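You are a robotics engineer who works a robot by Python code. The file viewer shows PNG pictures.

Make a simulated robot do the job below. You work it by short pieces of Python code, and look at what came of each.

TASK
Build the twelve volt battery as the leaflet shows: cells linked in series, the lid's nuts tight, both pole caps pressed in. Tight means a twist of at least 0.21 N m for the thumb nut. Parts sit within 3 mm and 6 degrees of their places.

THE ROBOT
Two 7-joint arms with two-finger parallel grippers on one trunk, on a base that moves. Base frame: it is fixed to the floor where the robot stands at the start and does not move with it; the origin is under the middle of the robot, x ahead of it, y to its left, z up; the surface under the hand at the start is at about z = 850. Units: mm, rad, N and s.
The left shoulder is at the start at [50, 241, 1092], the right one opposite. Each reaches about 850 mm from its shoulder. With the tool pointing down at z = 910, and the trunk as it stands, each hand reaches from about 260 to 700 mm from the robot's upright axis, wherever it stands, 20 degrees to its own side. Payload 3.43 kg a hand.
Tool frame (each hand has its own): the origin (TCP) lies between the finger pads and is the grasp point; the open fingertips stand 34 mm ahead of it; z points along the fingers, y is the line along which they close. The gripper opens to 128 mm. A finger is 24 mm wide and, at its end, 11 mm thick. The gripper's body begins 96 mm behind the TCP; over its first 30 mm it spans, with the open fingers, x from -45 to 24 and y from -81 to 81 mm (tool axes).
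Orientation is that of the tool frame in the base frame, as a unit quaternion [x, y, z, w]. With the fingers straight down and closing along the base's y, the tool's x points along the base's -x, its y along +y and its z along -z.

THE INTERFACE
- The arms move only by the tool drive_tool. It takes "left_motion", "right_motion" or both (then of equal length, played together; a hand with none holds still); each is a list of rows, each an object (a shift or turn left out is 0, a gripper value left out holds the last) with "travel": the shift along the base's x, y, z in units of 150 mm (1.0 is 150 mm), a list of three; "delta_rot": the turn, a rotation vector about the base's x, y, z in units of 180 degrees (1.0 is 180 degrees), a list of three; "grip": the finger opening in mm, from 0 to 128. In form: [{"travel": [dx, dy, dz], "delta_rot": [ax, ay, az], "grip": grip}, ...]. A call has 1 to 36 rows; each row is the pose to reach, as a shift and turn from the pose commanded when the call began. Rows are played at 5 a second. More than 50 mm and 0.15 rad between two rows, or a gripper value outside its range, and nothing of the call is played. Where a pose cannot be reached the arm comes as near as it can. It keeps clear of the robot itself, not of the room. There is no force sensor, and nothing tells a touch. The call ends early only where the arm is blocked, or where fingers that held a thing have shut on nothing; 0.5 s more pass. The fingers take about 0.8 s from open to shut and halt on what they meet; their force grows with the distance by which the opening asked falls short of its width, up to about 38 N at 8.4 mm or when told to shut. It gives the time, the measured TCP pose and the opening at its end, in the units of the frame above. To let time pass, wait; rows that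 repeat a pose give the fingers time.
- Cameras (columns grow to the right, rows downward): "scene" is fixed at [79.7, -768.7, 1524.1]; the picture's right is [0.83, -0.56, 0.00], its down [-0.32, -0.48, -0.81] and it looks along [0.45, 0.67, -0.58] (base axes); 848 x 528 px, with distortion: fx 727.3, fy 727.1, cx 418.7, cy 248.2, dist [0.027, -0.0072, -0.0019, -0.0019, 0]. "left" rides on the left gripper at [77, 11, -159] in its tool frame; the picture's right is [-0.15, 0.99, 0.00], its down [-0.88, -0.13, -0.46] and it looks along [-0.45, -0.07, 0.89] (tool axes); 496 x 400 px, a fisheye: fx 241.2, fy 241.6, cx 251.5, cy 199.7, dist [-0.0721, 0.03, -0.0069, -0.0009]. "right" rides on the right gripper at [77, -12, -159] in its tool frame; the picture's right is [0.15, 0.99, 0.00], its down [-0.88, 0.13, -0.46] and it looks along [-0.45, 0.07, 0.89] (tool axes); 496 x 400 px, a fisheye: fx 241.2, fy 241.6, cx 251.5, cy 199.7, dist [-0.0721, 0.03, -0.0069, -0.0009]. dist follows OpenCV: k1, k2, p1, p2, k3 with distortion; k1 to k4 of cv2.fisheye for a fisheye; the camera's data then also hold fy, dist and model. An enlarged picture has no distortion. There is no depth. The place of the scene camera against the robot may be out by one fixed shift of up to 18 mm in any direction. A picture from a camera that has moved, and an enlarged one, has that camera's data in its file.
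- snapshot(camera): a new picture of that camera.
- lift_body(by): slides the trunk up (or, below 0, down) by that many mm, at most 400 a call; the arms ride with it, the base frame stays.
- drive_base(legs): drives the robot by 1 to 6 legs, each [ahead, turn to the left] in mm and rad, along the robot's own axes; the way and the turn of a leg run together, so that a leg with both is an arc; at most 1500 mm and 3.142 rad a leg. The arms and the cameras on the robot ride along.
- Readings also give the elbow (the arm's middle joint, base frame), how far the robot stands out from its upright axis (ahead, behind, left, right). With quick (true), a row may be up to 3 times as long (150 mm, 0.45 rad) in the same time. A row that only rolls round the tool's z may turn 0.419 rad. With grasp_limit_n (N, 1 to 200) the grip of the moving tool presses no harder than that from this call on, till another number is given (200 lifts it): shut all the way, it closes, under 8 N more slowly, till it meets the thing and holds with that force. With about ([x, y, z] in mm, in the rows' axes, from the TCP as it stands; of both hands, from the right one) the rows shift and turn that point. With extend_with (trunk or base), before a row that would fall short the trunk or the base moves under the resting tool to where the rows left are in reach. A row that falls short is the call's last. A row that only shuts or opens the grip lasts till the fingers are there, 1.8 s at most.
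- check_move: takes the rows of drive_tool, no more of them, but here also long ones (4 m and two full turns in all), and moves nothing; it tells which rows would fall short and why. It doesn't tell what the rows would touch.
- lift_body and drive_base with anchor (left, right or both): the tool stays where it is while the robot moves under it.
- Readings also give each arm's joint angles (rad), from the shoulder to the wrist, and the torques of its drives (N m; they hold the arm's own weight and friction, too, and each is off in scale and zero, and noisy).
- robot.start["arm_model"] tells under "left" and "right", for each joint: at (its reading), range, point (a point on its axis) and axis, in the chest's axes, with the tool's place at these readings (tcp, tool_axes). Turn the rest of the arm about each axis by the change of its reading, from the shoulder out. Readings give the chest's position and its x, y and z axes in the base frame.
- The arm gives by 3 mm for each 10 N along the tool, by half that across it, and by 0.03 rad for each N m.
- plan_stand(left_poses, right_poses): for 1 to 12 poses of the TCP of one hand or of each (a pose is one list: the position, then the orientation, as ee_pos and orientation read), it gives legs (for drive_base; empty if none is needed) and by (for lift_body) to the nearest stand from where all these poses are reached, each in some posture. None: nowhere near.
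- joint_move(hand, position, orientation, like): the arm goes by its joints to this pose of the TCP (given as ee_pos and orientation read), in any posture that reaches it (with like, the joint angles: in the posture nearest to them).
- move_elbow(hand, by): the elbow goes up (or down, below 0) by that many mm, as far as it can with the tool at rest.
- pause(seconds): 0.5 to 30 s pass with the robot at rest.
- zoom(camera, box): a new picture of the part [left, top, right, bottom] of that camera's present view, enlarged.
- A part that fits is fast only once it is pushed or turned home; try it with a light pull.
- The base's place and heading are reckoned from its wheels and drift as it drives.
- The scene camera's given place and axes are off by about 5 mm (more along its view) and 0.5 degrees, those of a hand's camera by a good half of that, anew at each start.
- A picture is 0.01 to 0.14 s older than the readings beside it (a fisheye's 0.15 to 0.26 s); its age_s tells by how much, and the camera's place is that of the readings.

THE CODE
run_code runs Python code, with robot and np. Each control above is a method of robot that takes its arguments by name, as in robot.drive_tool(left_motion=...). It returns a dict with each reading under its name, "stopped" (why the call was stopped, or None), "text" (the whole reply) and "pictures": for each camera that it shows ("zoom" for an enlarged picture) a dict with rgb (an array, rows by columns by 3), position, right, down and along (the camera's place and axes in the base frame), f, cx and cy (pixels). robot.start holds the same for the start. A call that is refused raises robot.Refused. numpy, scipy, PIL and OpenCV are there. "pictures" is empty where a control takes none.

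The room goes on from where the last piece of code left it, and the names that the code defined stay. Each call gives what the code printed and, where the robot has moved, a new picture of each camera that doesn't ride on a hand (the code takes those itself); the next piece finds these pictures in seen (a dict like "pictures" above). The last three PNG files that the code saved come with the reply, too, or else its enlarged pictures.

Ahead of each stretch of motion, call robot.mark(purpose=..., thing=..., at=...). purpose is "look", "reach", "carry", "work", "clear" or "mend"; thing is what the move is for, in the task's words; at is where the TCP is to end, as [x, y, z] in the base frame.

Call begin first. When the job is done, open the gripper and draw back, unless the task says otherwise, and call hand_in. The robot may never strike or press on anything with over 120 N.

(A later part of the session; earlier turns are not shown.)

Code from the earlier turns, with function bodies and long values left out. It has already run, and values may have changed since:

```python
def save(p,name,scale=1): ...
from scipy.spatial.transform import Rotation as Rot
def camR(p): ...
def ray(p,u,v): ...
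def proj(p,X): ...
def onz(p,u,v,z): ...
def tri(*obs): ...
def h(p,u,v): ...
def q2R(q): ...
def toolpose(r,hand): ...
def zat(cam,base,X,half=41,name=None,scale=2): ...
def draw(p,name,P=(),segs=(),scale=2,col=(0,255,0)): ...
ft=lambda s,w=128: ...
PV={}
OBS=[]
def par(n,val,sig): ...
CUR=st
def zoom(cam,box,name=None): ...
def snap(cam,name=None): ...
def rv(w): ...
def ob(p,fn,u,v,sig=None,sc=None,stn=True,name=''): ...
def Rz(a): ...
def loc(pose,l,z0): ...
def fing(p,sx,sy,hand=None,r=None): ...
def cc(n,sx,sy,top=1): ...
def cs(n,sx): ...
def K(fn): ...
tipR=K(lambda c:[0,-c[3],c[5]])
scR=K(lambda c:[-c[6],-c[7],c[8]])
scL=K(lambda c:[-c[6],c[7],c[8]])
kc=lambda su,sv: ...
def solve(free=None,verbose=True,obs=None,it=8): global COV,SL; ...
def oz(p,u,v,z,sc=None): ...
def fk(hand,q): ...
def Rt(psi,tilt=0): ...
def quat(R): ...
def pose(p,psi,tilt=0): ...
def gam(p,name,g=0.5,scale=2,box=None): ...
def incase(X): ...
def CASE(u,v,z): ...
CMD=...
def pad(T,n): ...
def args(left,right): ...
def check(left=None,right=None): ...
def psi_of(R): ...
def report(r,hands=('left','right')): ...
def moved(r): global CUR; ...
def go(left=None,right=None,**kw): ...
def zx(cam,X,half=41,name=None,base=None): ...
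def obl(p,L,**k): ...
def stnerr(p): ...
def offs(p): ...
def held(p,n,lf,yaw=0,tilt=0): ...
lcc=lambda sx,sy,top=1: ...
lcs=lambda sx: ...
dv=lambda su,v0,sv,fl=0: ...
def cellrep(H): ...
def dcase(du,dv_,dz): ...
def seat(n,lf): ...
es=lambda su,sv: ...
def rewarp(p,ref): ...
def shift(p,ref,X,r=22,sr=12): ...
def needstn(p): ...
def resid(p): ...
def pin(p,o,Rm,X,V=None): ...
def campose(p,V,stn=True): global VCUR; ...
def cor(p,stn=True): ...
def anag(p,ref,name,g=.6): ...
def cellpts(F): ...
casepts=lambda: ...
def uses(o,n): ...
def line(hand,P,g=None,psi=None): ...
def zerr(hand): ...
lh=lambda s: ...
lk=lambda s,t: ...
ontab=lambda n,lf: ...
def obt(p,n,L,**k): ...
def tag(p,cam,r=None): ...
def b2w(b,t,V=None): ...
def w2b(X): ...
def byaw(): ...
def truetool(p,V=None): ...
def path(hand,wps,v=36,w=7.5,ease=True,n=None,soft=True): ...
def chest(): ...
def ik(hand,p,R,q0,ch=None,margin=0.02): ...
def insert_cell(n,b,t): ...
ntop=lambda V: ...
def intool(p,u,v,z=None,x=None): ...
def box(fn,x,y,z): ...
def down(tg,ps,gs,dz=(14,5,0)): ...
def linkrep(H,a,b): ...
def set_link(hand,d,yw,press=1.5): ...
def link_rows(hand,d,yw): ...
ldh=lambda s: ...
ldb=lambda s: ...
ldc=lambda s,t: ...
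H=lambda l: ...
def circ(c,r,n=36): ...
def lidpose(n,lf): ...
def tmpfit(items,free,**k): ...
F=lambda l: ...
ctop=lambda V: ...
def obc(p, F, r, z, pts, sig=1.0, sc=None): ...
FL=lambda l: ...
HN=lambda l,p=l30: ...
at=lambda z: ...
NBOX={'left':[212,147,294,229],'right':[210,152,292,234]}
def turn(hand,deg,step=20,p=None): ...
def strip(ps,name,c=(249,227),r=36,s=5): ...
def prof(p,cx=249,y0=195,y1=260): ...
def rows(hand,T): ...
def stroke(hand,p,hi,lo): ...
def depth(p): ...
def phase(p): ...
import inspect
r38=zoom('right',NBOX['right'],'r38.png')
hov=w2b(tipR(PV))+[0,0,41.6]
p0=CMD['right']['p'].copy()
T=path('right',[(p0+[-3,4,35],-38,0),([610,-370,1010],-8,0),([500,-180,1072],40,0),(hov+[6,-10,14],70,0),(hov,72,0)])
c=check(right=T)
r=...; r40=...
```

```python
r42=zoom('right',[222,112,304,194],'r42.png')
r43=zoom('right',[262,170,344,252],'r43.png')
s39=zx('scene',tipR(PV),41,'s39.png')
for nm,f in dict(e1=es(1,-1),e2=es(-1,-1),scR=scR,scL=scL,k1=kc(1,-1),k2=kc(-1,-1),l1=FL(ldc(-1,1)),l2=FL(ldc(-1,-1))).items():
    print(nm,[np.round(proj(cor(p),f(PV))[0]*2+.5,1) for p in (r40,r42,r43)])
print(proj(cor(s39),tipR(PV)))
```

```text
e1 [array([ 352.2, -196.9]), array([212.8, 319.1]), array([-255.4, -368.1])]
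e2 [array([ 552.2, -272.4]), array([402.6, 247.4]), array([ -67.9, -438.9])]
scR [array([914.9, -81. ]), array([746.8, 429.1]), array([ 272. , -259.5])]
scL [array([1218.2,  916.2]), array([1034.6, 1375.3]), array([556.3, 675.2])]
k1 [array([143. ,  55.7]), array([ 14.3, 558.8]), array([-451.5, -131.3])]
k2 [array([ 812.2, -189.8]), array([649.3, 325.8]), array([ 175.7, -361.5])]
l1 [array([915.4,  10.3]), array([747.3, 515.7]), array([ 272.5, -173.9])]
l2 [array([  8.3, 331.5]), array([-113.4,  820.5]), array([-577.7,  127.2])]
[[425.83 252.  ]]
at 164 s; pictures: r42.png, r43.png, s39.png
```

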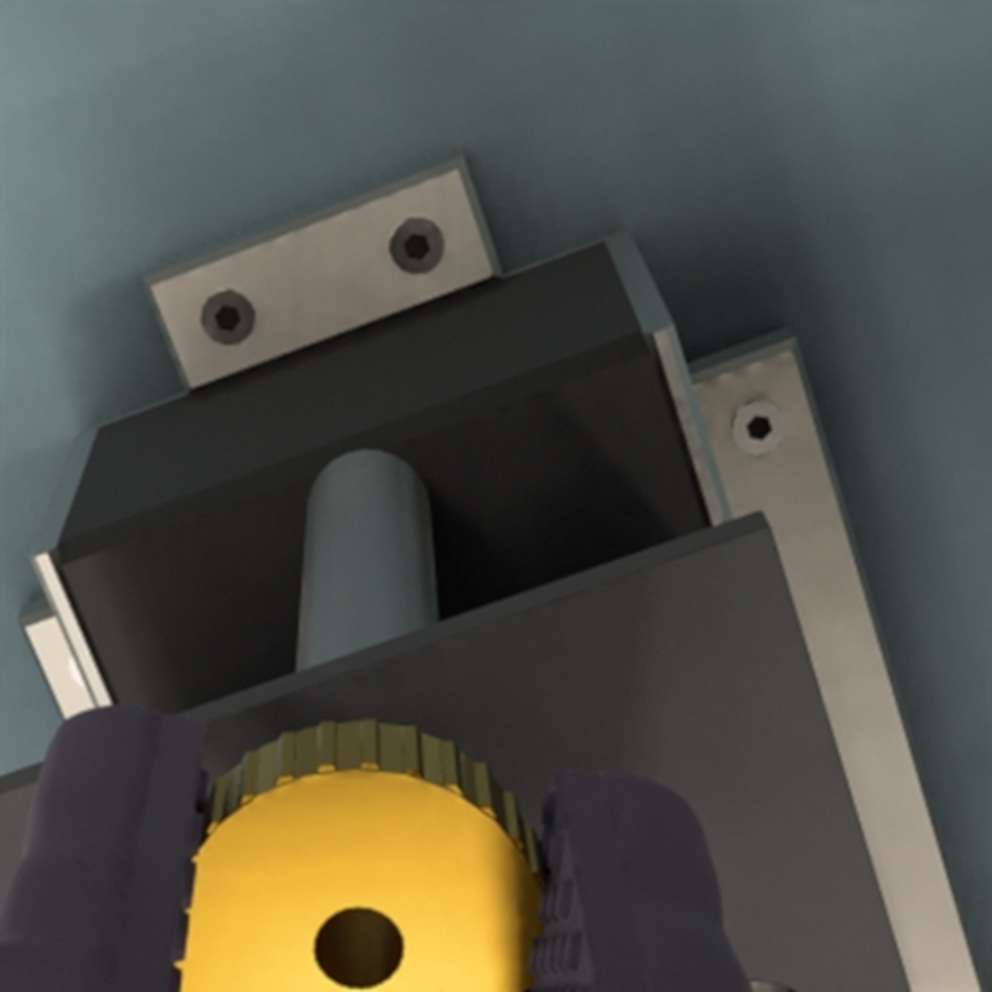

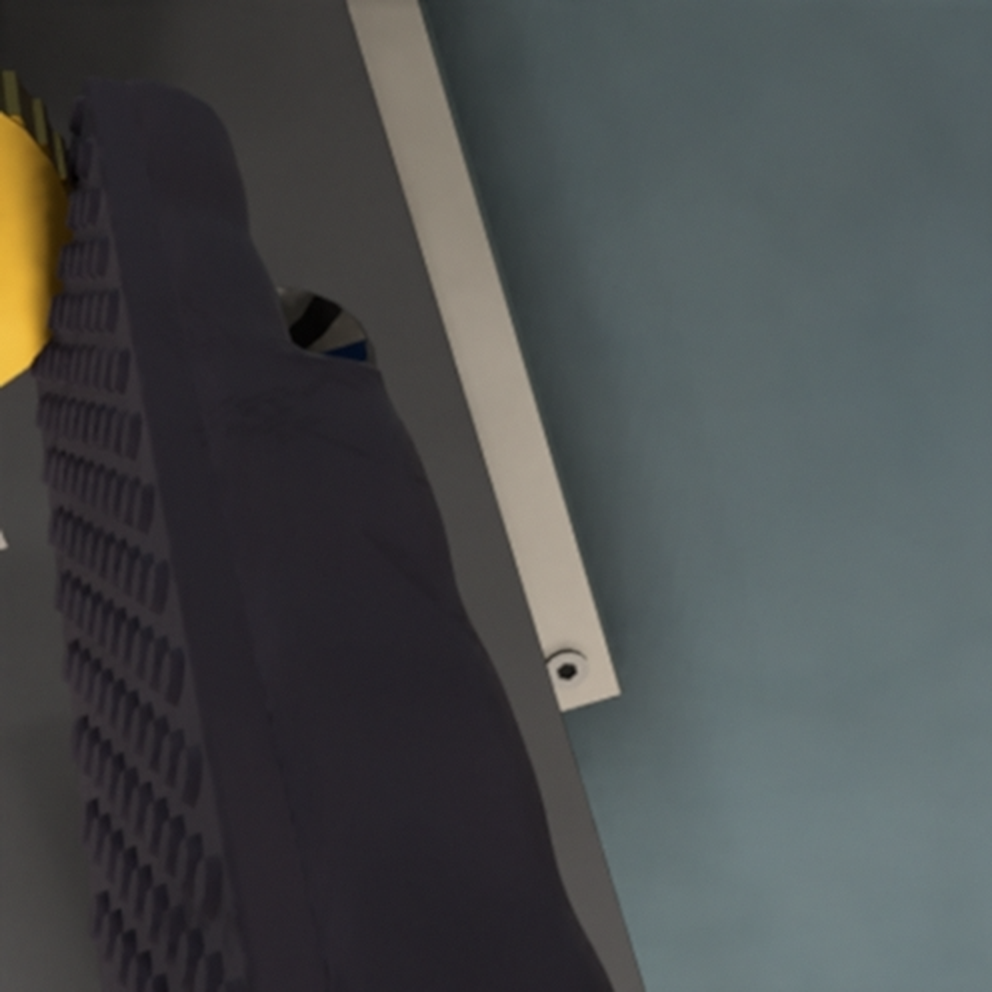

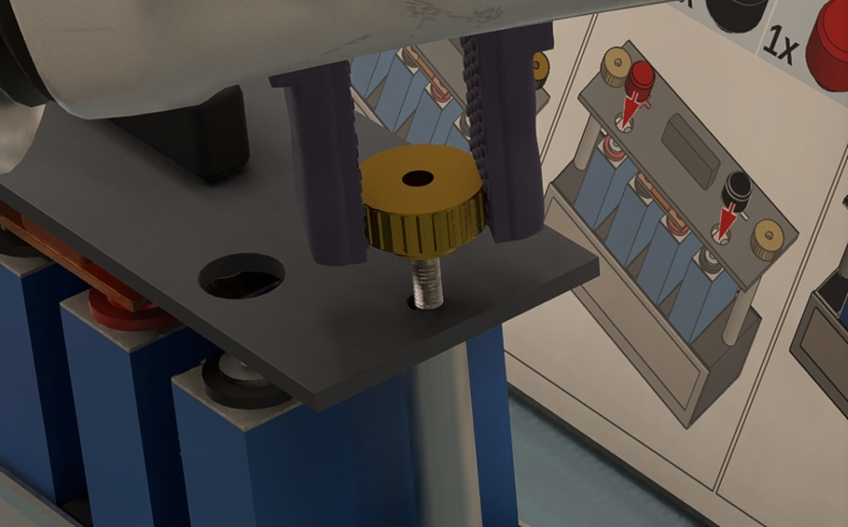

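```python
par('hNR',[0,0,-36.5,0,0,0],[.4,1.5,.8,.01,.005,.0001])
pbR=lambda V: loc(V['case'],[0,-V['cs'][3],148.7],V['zt'][0])
obl(r42,[(es(1,-1),228,317),(es(-1,-1),416,245),(scR,758,427),(FL(ldc(-1,1)),771,527)])
obl(r43,[(scL,566,670)])
obl(r40,[(FL(ldc(-1,1)),941,22),(FL(ldc(-1,-1)),37,338),(held(r40,'hNR',ntop),506,466)])
obl(s39,[(held(r40,'hNR',ntop),417.5,178),(pbR,429,305),(FL(ldc(-1,1)),317,394),(FL(ldc(-1,-1)),599,258),(FL(ldb(-1)),242,275.5)])
solve(verbose=['hNR','LP','case','lid',r40['stn']],it=3)
nb=held(r40,'hNR',lambda V:[0,0,0])(PV)
print('nut bottom - tip',nb-tipR(PV),offs(r40), truetool(r40)[0]-tipR(PV))
```

```text
case [405.183   51.743    0.1837] +- [0.347 0.424 0.001]
lid [111.6546  37.7534   4.6311  99.8     64.5031  22.0057] +- [0.14  0.074 0.335 0.159 0.178 0.138]
LP [ -0.9207   0.5644 144.7161   0.0016   0.0045  -0.0007] +- [0.18  0.233 0.358 0.003 0.004 0.001]
hNR [  0.0255  -0.0732 -37.2966   0.       0.0001   0.    ] +- [0.154 0.353 0.598 0.01  0.005 0.   ]
stn_right62 [ 1.3604 -0.8272  0.544   0.0032 -0.0013 -0.0003] +- [0.442 0.501 0.501 0.002 0.002 0.001]
rms 0.5917082547378721
  big 569 417,178 scene None [ 3.62 -0.32]
nut bottom - tip [ 0.23 -1.16  4.67] (array([ 0.5 , -0.8 ,  0.59]), array([ 0.09, -0.14, -0.03])) [ 0.14 -1.29 41.97]
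at 164 s; pictures: none, as the robot has not moved
```

```python
del OBS[569]
solve(verbose=['hNR'],it=2)
tg=CMD['right']['p']+[1.0,0.3,-2.6]
robot.mark(purpose='carry',thing='right thumb nut',at=tg.tolist())
r=go(right=line('right',[tg+[0,0,.3],tg+[0,0,.1],tg]))
r44=zoom('right',[222,112,304,194],'r44.png')
s40=zx('scene',tipR(PV),41,'s40.png')
l40=zx('left',tipR(PV),41,'l40.png')
```

```text
hNR [ -0.14     0.3938 -36.5886  -0.0003  -0.0003   0.    ] +- [0.158 0.467 0.773 0.01  0.005 0.   ]
rms 0.5760499768102919
right pos [ 423.5  -48.  1050.1] err [-0.57 -1.36 -0.65] roterr(deg) [ 0.04 -0.25 -0.23] w 25.1 
   q [1.752, 1.105, -1.463, 2.431, -1.316, 1.684, -2.566] tau [6.76, -0.64, 3.88, -1.24, -0.07, 0.0, -0.05] elbow [476.9, -339.6, 1248.6]
clock 164.9 stopped None chest [60.9, 15.7, 1217.4] base [63.5, 16.0, 0.486]
at 165 s; pictures: scene, r44.png, s40.png, l40.png
```

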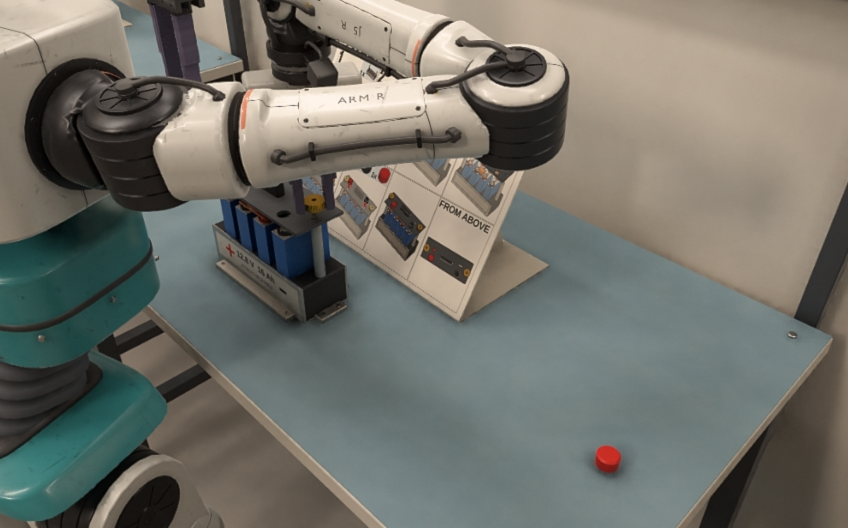

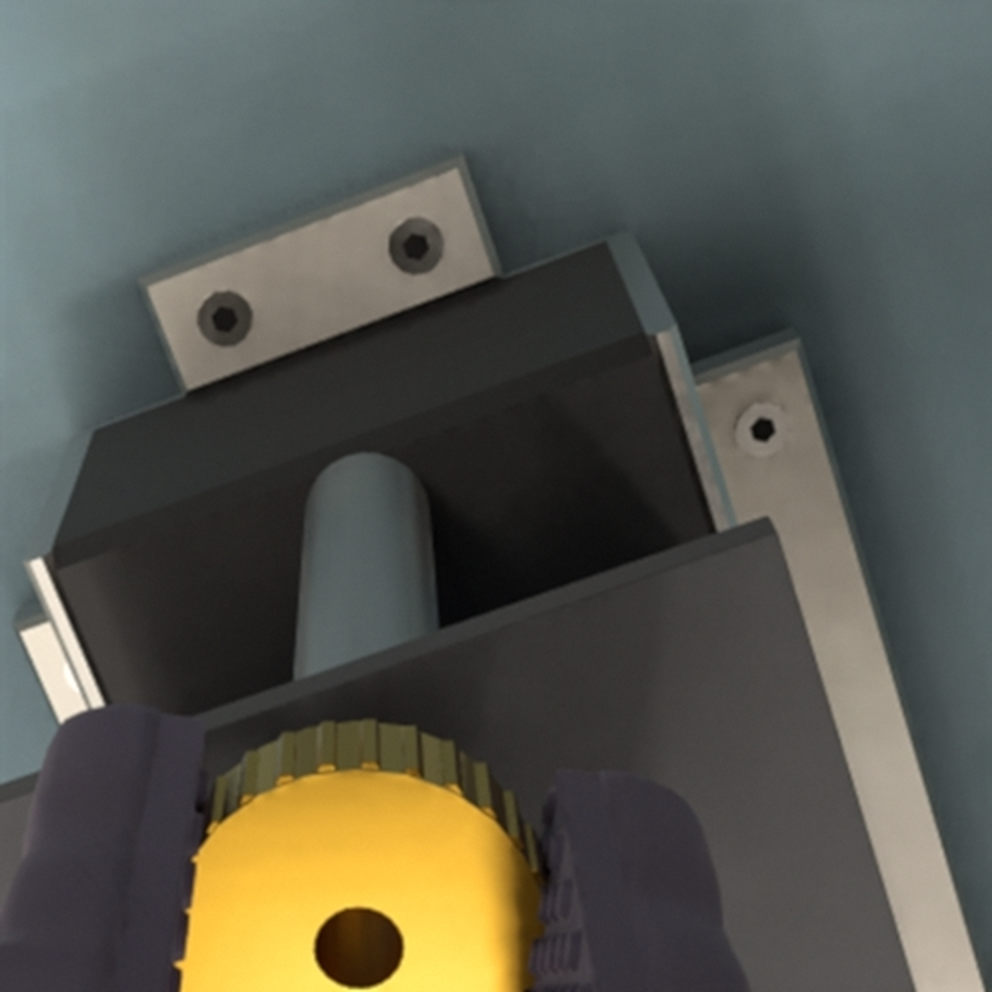

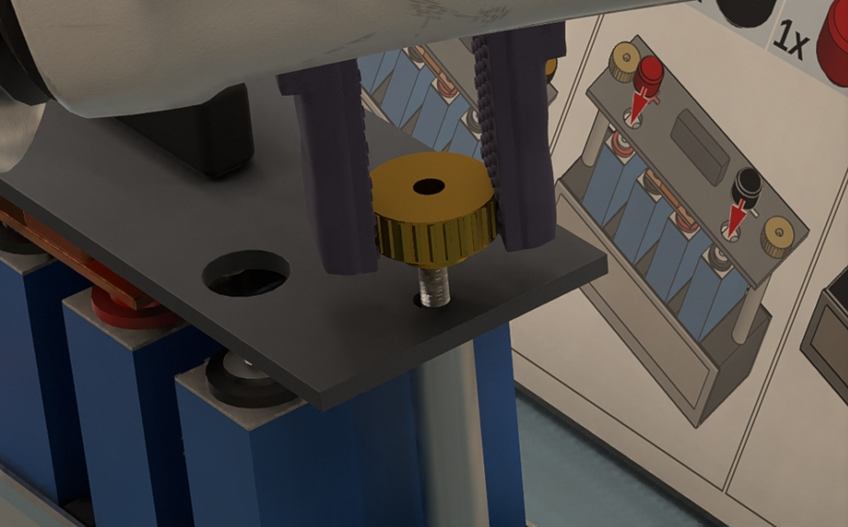

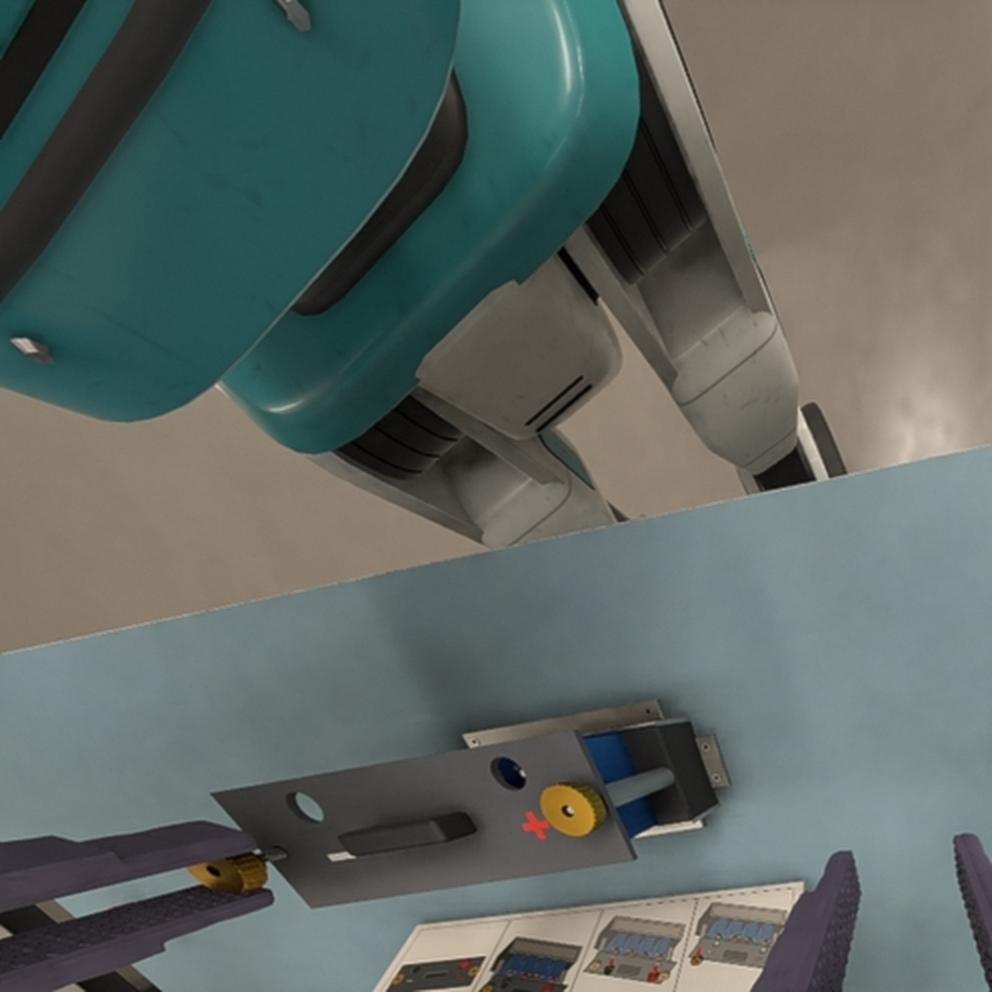

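```python
obl(r44,[(es(1,-1),224.5,318.5),(es(-1,-1),415.5,245),(scR,762,429),(FL(ldc(-1,1)),777,533),(held(r44,'hNR',ntop),359,947)])
obl(s40,[(held(r44,'hNR',ntop),429,186.5),(pbR,435,303),(FL(ldc(-1,1)),323,393),(FL(ldc(-1,-1)),607,255),(FL(ldb(-1)),246.5,273)])
solve(verbose=['hNR','LP',r44['stn']],it=3)
nb=held(r44,'hNR',lambda V:[0,0,0])(PV)
print('nut bottom - tip',nb-tipR(PV),offs(r44), truetool(r44)[0]-tipR(PV))
```

```text
LP [ -0.7721   0.5491 144.8022   0.0023   0.0048   0.0001] +- [0.167 0.215 0.35  0.003 0.003 0.001]
hNR [ -0.1299   0.4276 -36.5891  -0.0003  -0.0003   0.    ] +- [0.139 0.394 0.677 0.01  0.005 0.   ]
stn_right63 [-0.3053  0.3671 -0.4014  0.0013  0.0026  0.001 ] +- [0.42  0.503 0.681 0.002 0.002 0.002]
rms 0.5800382845656871
nut bottom - tip [ 0.37 -1.07  1.36] (array([-0.27, -0.45, -1.05]), array([ 0.12, -0.1 , -0.05])) [ 0.32 -0.7  37.95]
at 165 s; pictures: none, as the robot has not moved
```

```python
p0=CMD['right']['p']+[-.2,.6,0]
robot.mark(purpose='carry',thing='right thumb nut',at=(p0+[0,0,-11.5]).tolist())
r=go(right=line('right',[p0+[0,0,z] for z in (-.7,-2.2,-4.2,-6.5)]))
print(zerr('right'))
if zerr('right')<1.5:
    r=go(right=line('right',[p0+[0,0,z] for z in (-9,-11,-11.5)]),grasp_limit_n=22)
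r45=zoom('right',NBOX['right'],'r45.png')
s41=zx('scene',tipR(PV),41,'s41.png')
print(zerr('right'),depth(r45))
```

```text
right pos [ 421.8  -47.  1043.4] err [-2.07 -0.96 -0.85] roterr(deg) [-0.03 -0.16 -0.14] w 25.1 
   q [1.735, 1.105, -1.473, 2.438, -1.34, 1.672, -2.562] tau [6.88, -1.49, 3.96, -1.6, -0.08, 0.02, 0.03] elbow [479.1, -339.9, 1243.4]
clock 166.2 stopped None chest [60.9, 15.7, 1217.4] base [63.5, 16.0, 0.486]
-0.8511170376443715
right pos [ 422.1  -47.  1042.3] err [-1.77 -0.96  3.05] roterr(deg) [ 0.13 -0.19  0.02] w 25.4 
   q [1.728, 1.105, -1.475, 2.438, -1.347, 1.669, -2.569] tau [6.36, -1.56, 3.1, -0.79, -0.17, -0.04, 0.07] elbow [477.4, -340.0, 1240.1]
clock 166.9 stopped None chest [60.6, 15.6, 1217.5] base [63.5, 16.0, 0.486]
3.048882962355492 (np.float64(9.137898152097984), np.int32(252), np.int32(232))
at 167 s; pictures: scene, r45.png, s41.png
```

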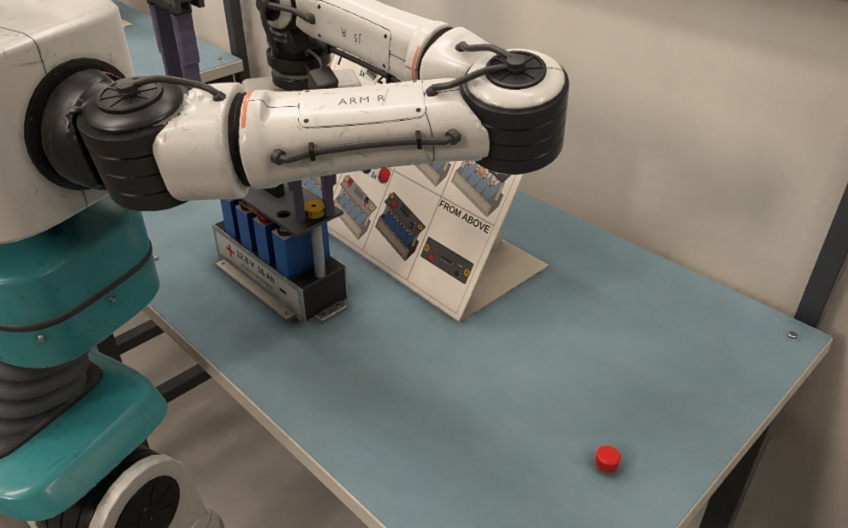

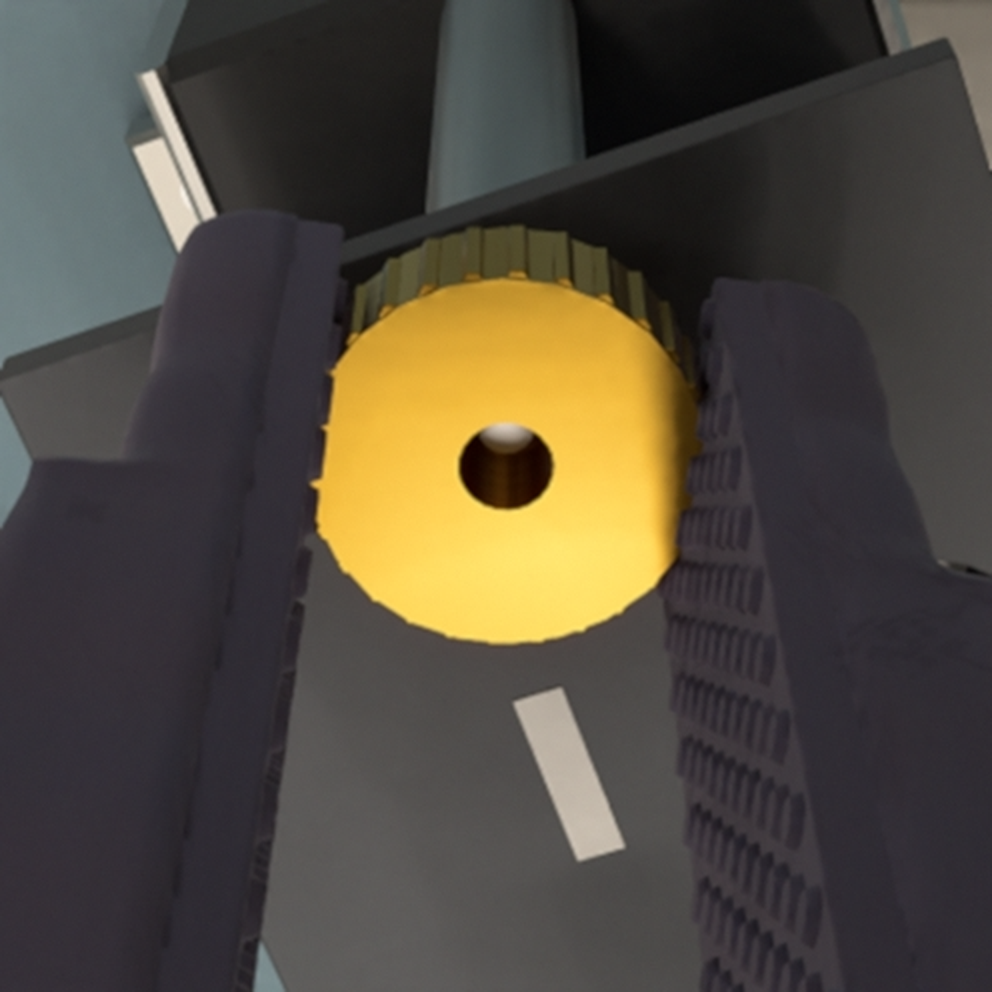

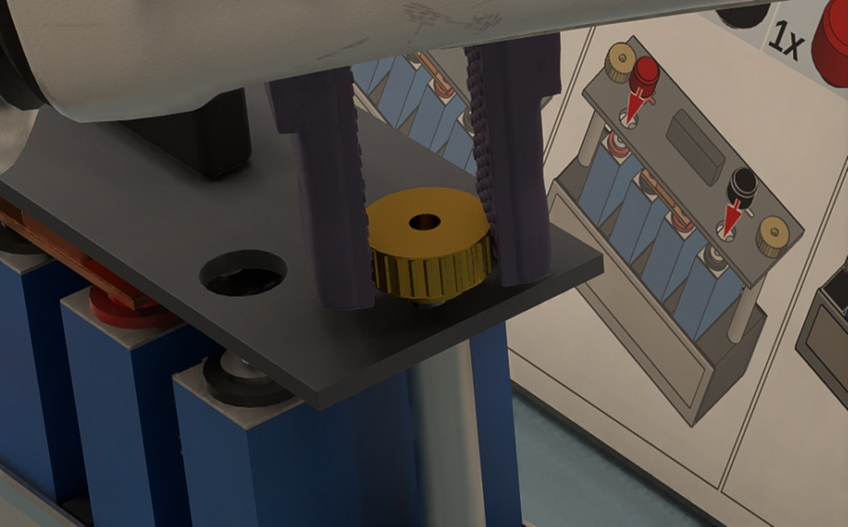

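```python
T=turn('right',-310,23.5)
c=check(right=T)
if 'every row is in reach' in c['text']:
    robot.mark(purpose='work',thing='right thumb nut',at=CMD['right']['p'].tolist())
    r=go(right=T)
    print(r["right joints allow a turn about the tool's z of"])
    r46=zoom('right',NBOX['right'],'r46.png')
    s42=zx('scene',tipR(PV),41,'s42.png')
    print(zerr('right'),depth(r46))
```

```text
every row is in reach
right pos [ 421.7  -48.  1041.5] err [-2.17 -1.96  2.25] roterr(deg) [ 0.14 -0.21  0.1 ] w 25.4 
   q [1.984, 1.103, -1.751, 2.438, -1.309, 1.552, 2.812] tau [5.74, -2.27, 2.98, -1.19, -0.12, -0.11, 0.07] elbow [473.2, -347.3, 1273.1]
clock 170.2 stopped None chest [61.7, 15.3, 1217.0] base [63.5, 16.0, 0.486]
[0.175, -5.76]
2.2488829623555375 (np.float64(6.296292710085815), np.int32(253), np.int32(232))
at 170 s; pictures: scene, r46.png, s42.png
```

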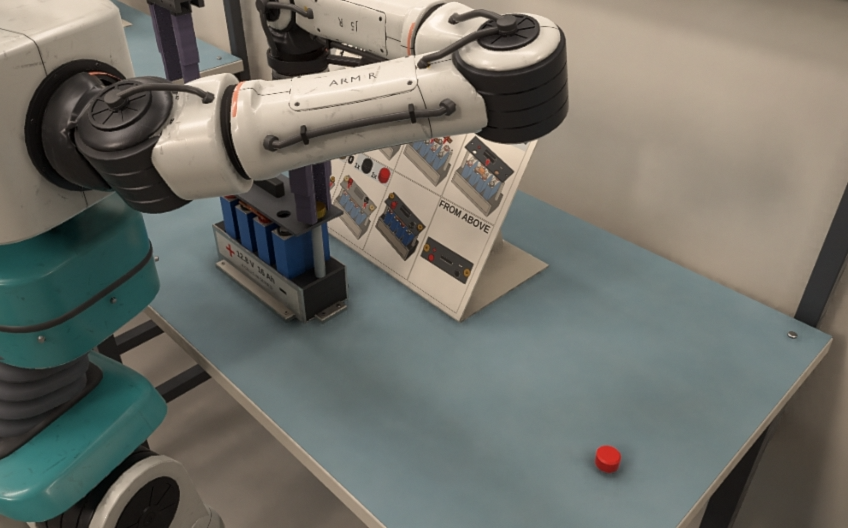

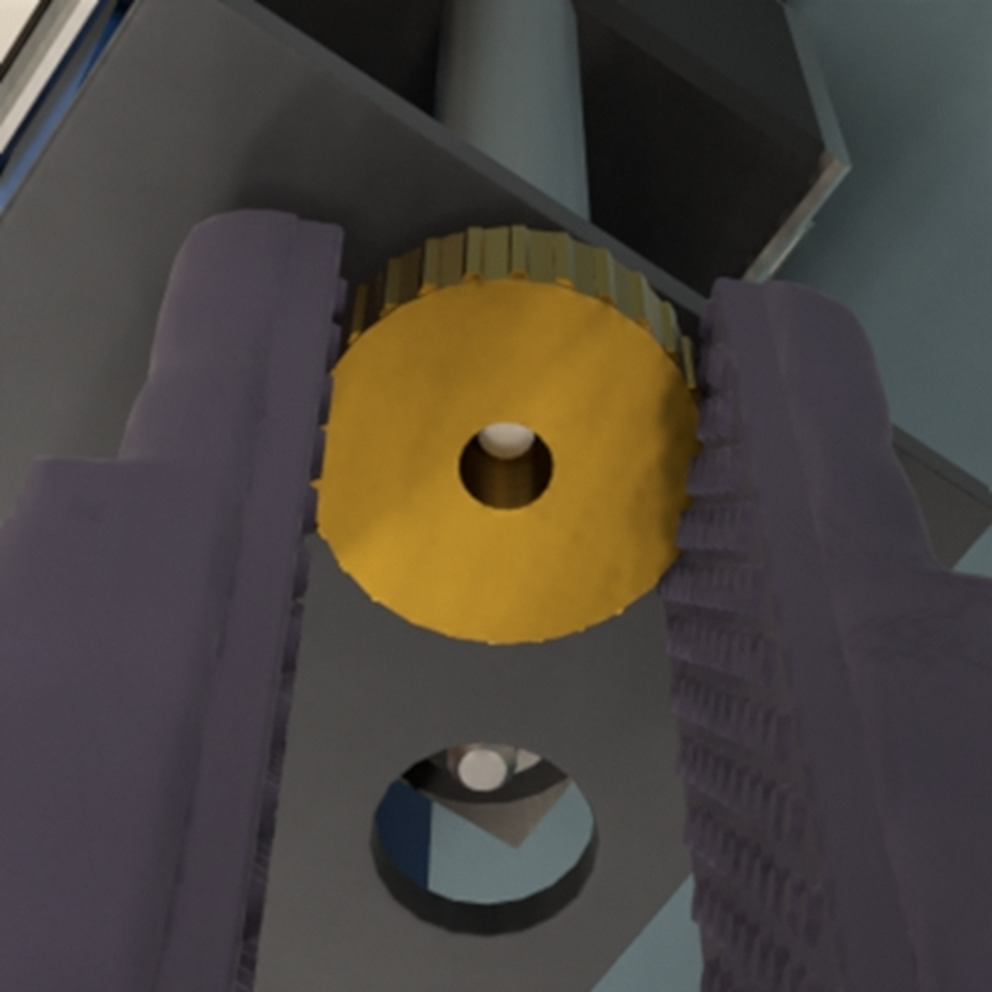

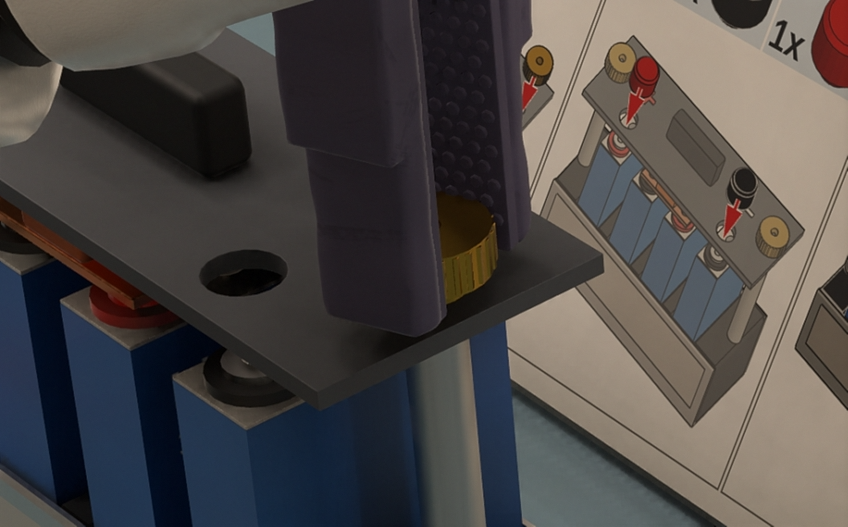

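```python
robot.mark(purpose='work',thing='right thumb nut',at=CMD['right']['p'].tolist())
last=6.3
for i in range(3):
    T=stroke('right',CMD['right']['p'],85,-240)
    c=check(right=T)
    if 'every row is in reach' not in c['text']: break
    r=go(right=T)
    p=zoom('right',NBOX['right'],'r47_%d.png'%i); d=depth(p)
    print(i,zerr('right'),d,r["right joints allow a turn about the tool's z of"])
    if r['stopped'] or d is None or d[0]>last-.5 or abs(r['right_joint torques'][6])>.2: break
    last=d[0]
s43=zx('scene',tipR(PV),41,'s43.png')
```

```text
every row is in reach
right pos [ 422.   -48.  1037.5] err [-1.87 -1.96 -1.75] roterr(deg) [-0.26  0.02 -0.  ] w 25.5 
   q [1.995, 1.094, -1.777, 2.435, -1.314, 1.545, 2.848] tau [7.79, -2.88, 4.37, -2.38, -0.34, -0.27, 0.06] elbow [472.6, -342.0, 1275.0]
clock 178.2 stopped None chest [61.6, 15.1, 1216.9] base [63.4, 15.9, 0.486]
0 -1.7511170376444625 (np.float64(5.6161598601452365), np.int32(252), np.int32(242)) [0.175, -5.76]
every row is in reach
right pos [ 421.7  -47.7 1037.4] err [-2.17 -1.66 -1.85] roterr(deg) [ 0.04 -0.16 -0.1 ] w 25.4 
   q [1.991, 1.101, -1.77, 2.442, -1.316, 1.541, 2.85] tau [7.49, -2.77, 4.82, -1.74, -0.2, 0.14, 0.05] elbow [472.7, -343.3, 1277.3]
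clock 186.9 stopped None chest [62.1, 15.2, 1216.9] base [63.5, 16.0, 0.486]
1 -1.8511170376443715 (np.float64(4.488978305692697), np.int32(253), np.int32(236)) [0.175, -5.76]
every row is in reach
right pos [ 422.   -48.  1037.8] err [-1.87 -1.96 -1.45] roterr(deg) [-0.1   0.06  0.16] w 25.4 
   q [1.972, 1.101, -1.751, 2.438, -1.318, 1.552, 2.847] tau [8.57, -2.81, 5.96, -2.74, -0.33, -0.1, -0.04] elbow [471.1, -343.8, 1274.9]
clock 195.7 stopped None chest [62.1, 15.1, 1217.2] base [63.5, 16.0, 0.486]
2 -1.451117037644508 (np.float64(3.5312292428700705), np.int32(253), np.int32(235)) [0.175, -5.76]
at 196 s; pictures: scene, r47_1.png, r47_2.png, s43.png
```

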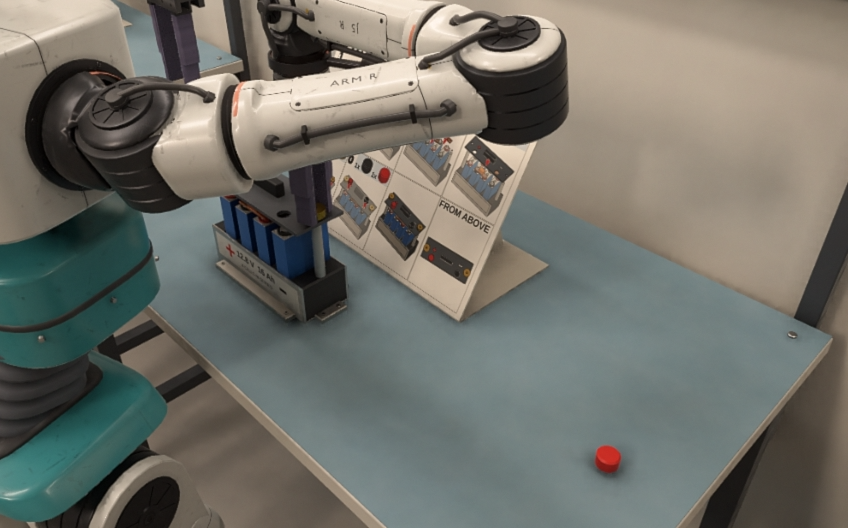

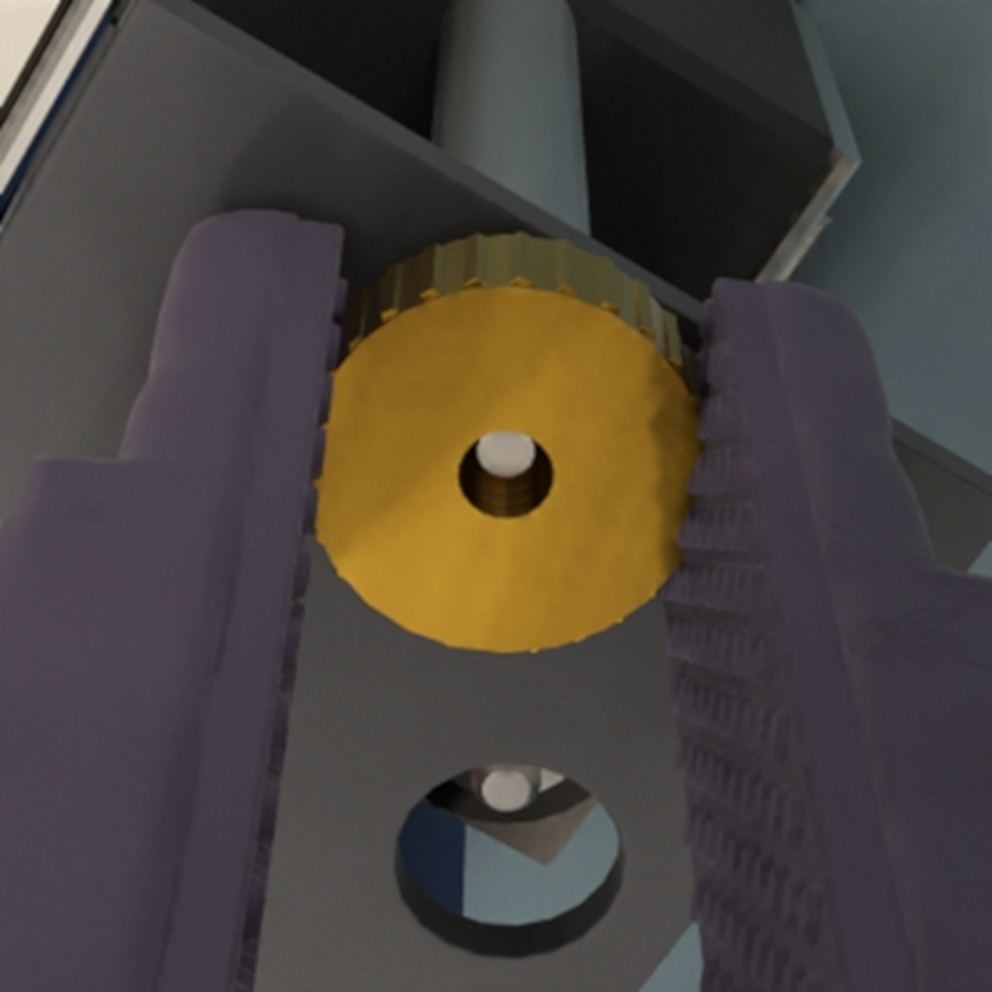

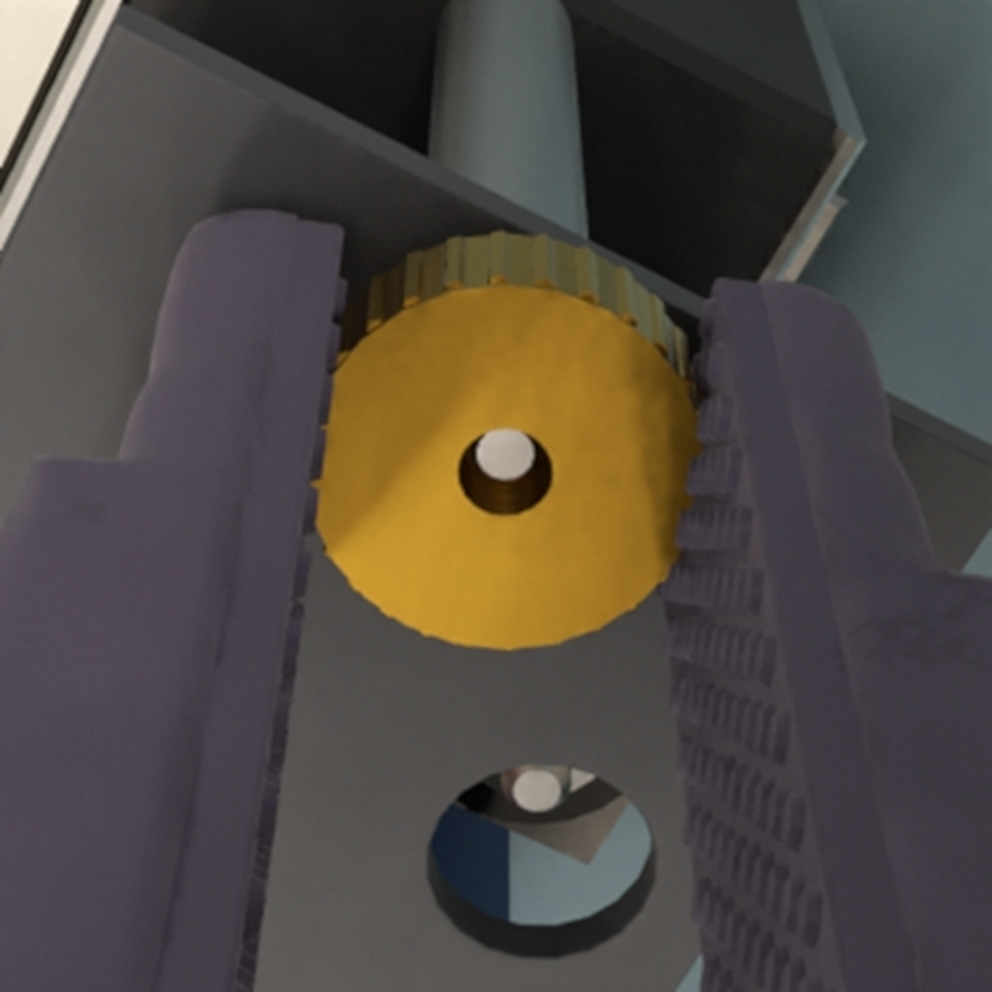

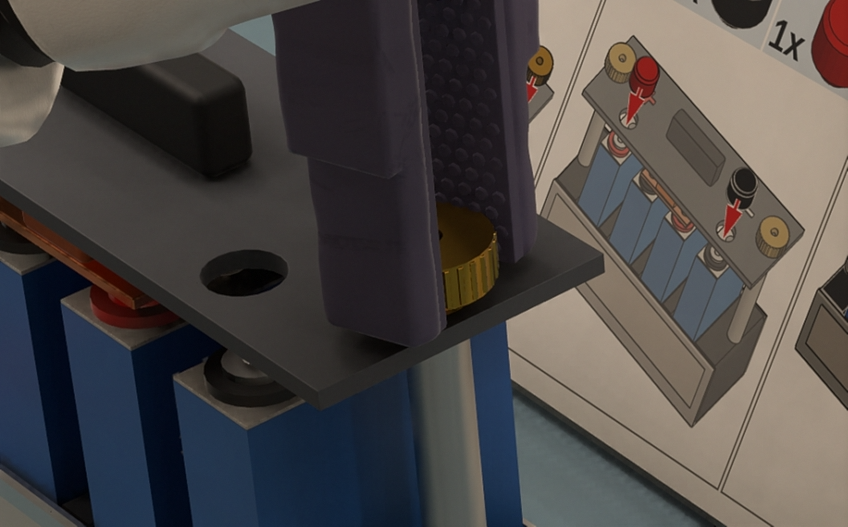

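```python
robot.mark(purpose='work',thing='right thumb nut',at=CMD['right']['p'].tolist())
T=stroke('right',CMD['right']['p'],85,-100)
r=go(right=T)
def st(hand,nm=None):
    p=zoom(hand,NBOX[hand],nm); t,R=toolpose(CUR,hand); c=CMD[hand]
    ye=np.degrees(Rot.from_matrix(R@Rt(c['psi'],c['tilt']).T).as_rotvec())[2]
    try: ph=phase(p)
    except Exception as e: ph=None
    print('>>> psi',round(c['psi'],1),'tau7',CUR[hand+'_joint torques'][6],'yawerr',round(ye,2),'depth',depth(p),'phase',ph)
    return CUR[hand+'_joint torques'][6],ye
tq,ye=st('right','r48.png')
for i in range(4):
    if abs(tq-.02)>.17: break
    r=go(right=turn('right',-21,23))
    tq,ye=st('right','r49.png')
s44=zx('scene',tipR(PV),41,'s44.png')
```

```text
right pos [ 422.6  -47.4 1039.6] err [-1.27 -1.36  0.35] roterr(deg) [ 0.16 -0.01 -0.14] w 25.4 
   q [1.861, 1.11, -1.623, 2.438, -1.33, 1.606, 0.419] tau [7.04, -1.83, 4.0, -2.03, -0.35, 0.67, 0.11] elbow [475.1, -344.2, 1260.0]
clock 203.0 stopped None chest [61.7, 15.5, 1216.8] base [63.4, 16.0, 0.486]
>>> psi -100.0 tau7 0.11 yawerr -0.14 depth (np.float64(3.0017895370045187), np.int32(254), np.int32(224)) phase (-3.3, -2.7)
right pos [ 422.6  -47.5 1039.6] err [-1.27 -1.46  0.35] roterr(deg) [ 0.16 -0.04  0.33] w 25.4 
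   q [1.897, 1.108, -1.663, 2.438, -1.325, 1.588, 0.773] tau [7.61, -1.41, 4.19, -1.88, -0.47, 0.59, 0.29] elbow [473.9, -347.2, 1266.3]
clock 203.6 stopped None chest [61.7, 15.5, 1217.0] base [63.5, 16.0, 0.486]
>>> psi -121.0 tau7 0.29 yawerr 0.33 depth None phase None
at 204 s; pictures: scene, r48.png, r49.png, s44.png
```

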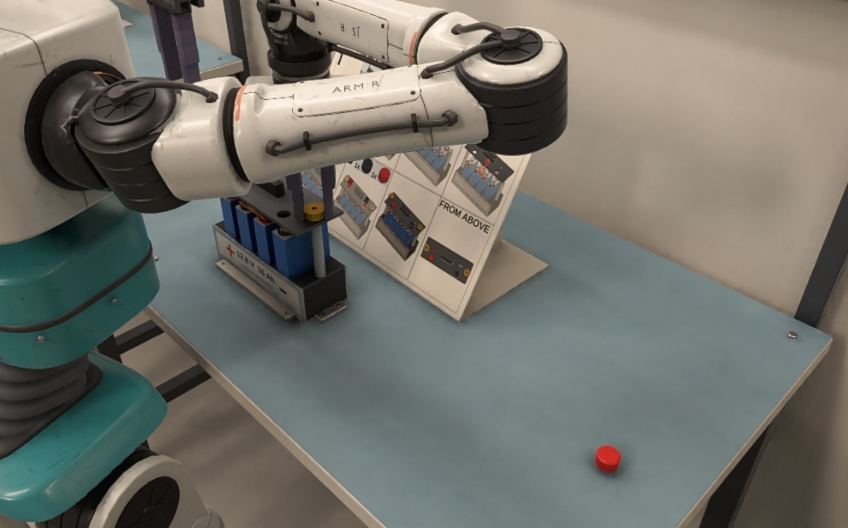

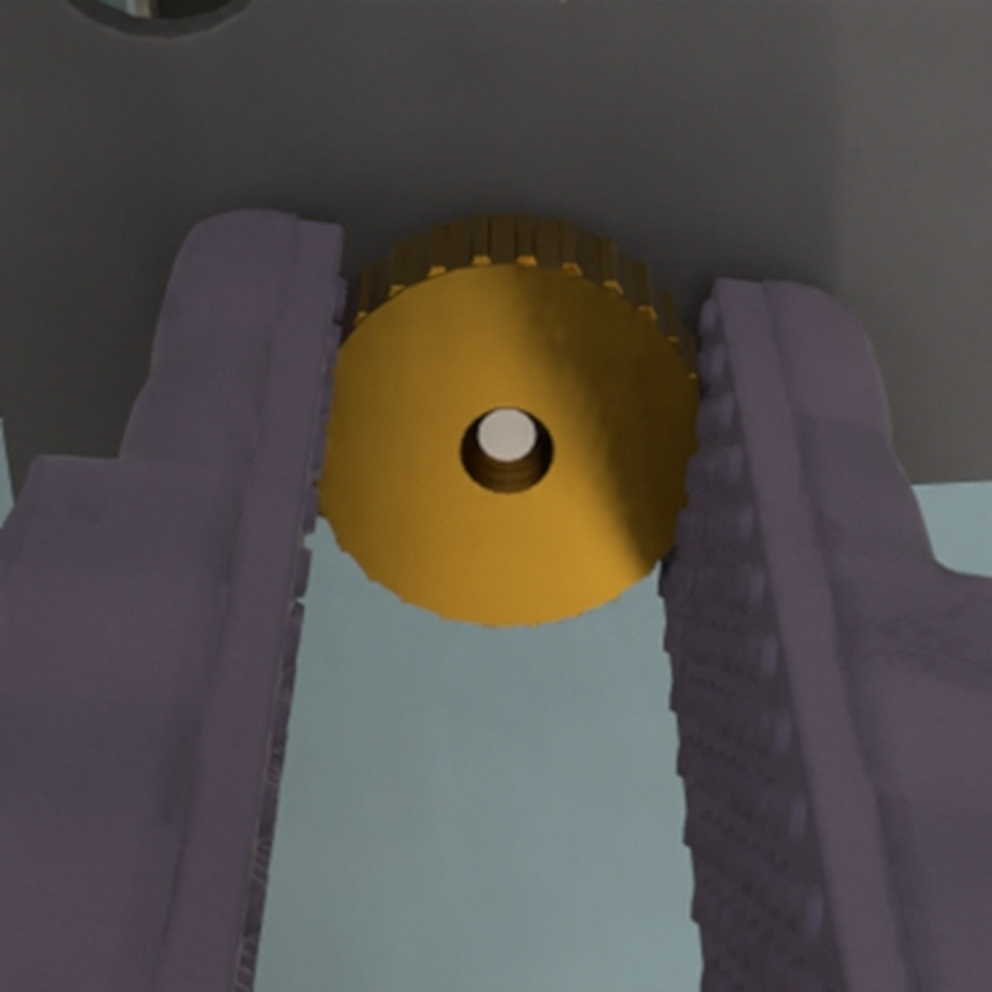

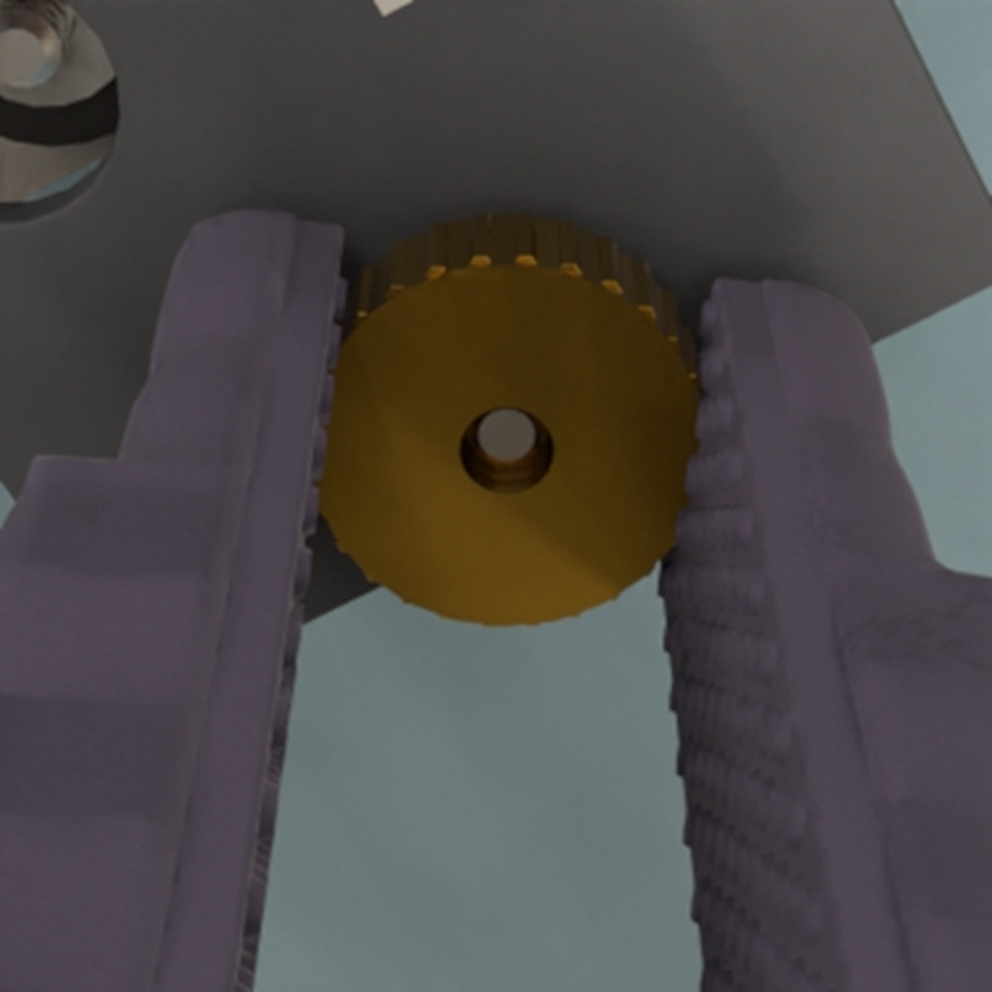

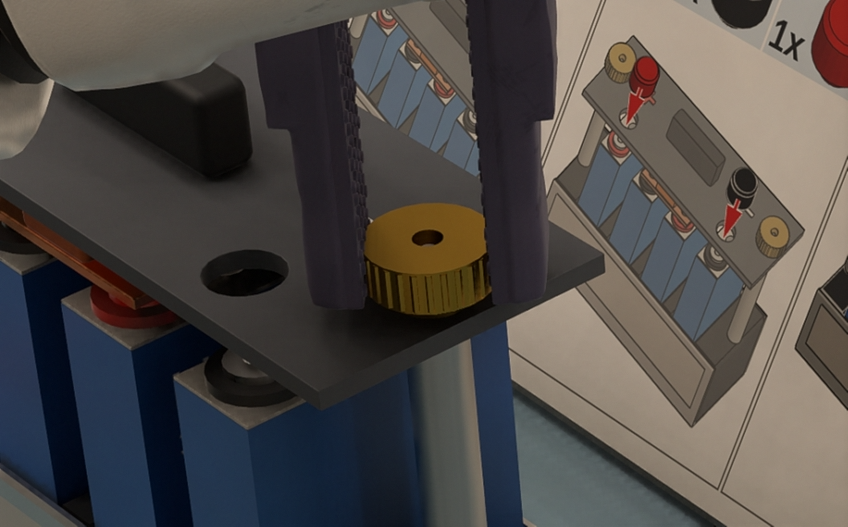

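```python
robot.mark(purpose='work',thing='right thumb nut',at=CMD['right']['p'].tolist())
r=go(right=turn('right',-18,9),grasp_limit_n=200)
tq,ye=st('right','r50.png')
```

```text
right pos [ 422.7  -47.3 1039.6] err [-1.17 -1.26  0.35] roterr(deg) [0.17 0.19 0.84] w 25.1 
   q [1.897, 1.108, -1.665, 2.435, -1.323, 1.588, 1.077] tau [7.43, -1.59, 4.28, -2.89, -0.63, 0.2, 0.59] elbow [471.4, -343.1, 1265.8]
clock 204.3 stopped None chest [61.7, 15.3, 1217.1] base [63.5, 16.0, 0.486]
>>> psi -139.0 tau7 0.59 yawerr 0.84 depth (np.float64(2.8405947966979883), np.int32(253), np.int32(225)) phase (-3.7, -1.3)
at 204 s; pictures: scene, r50.png
```

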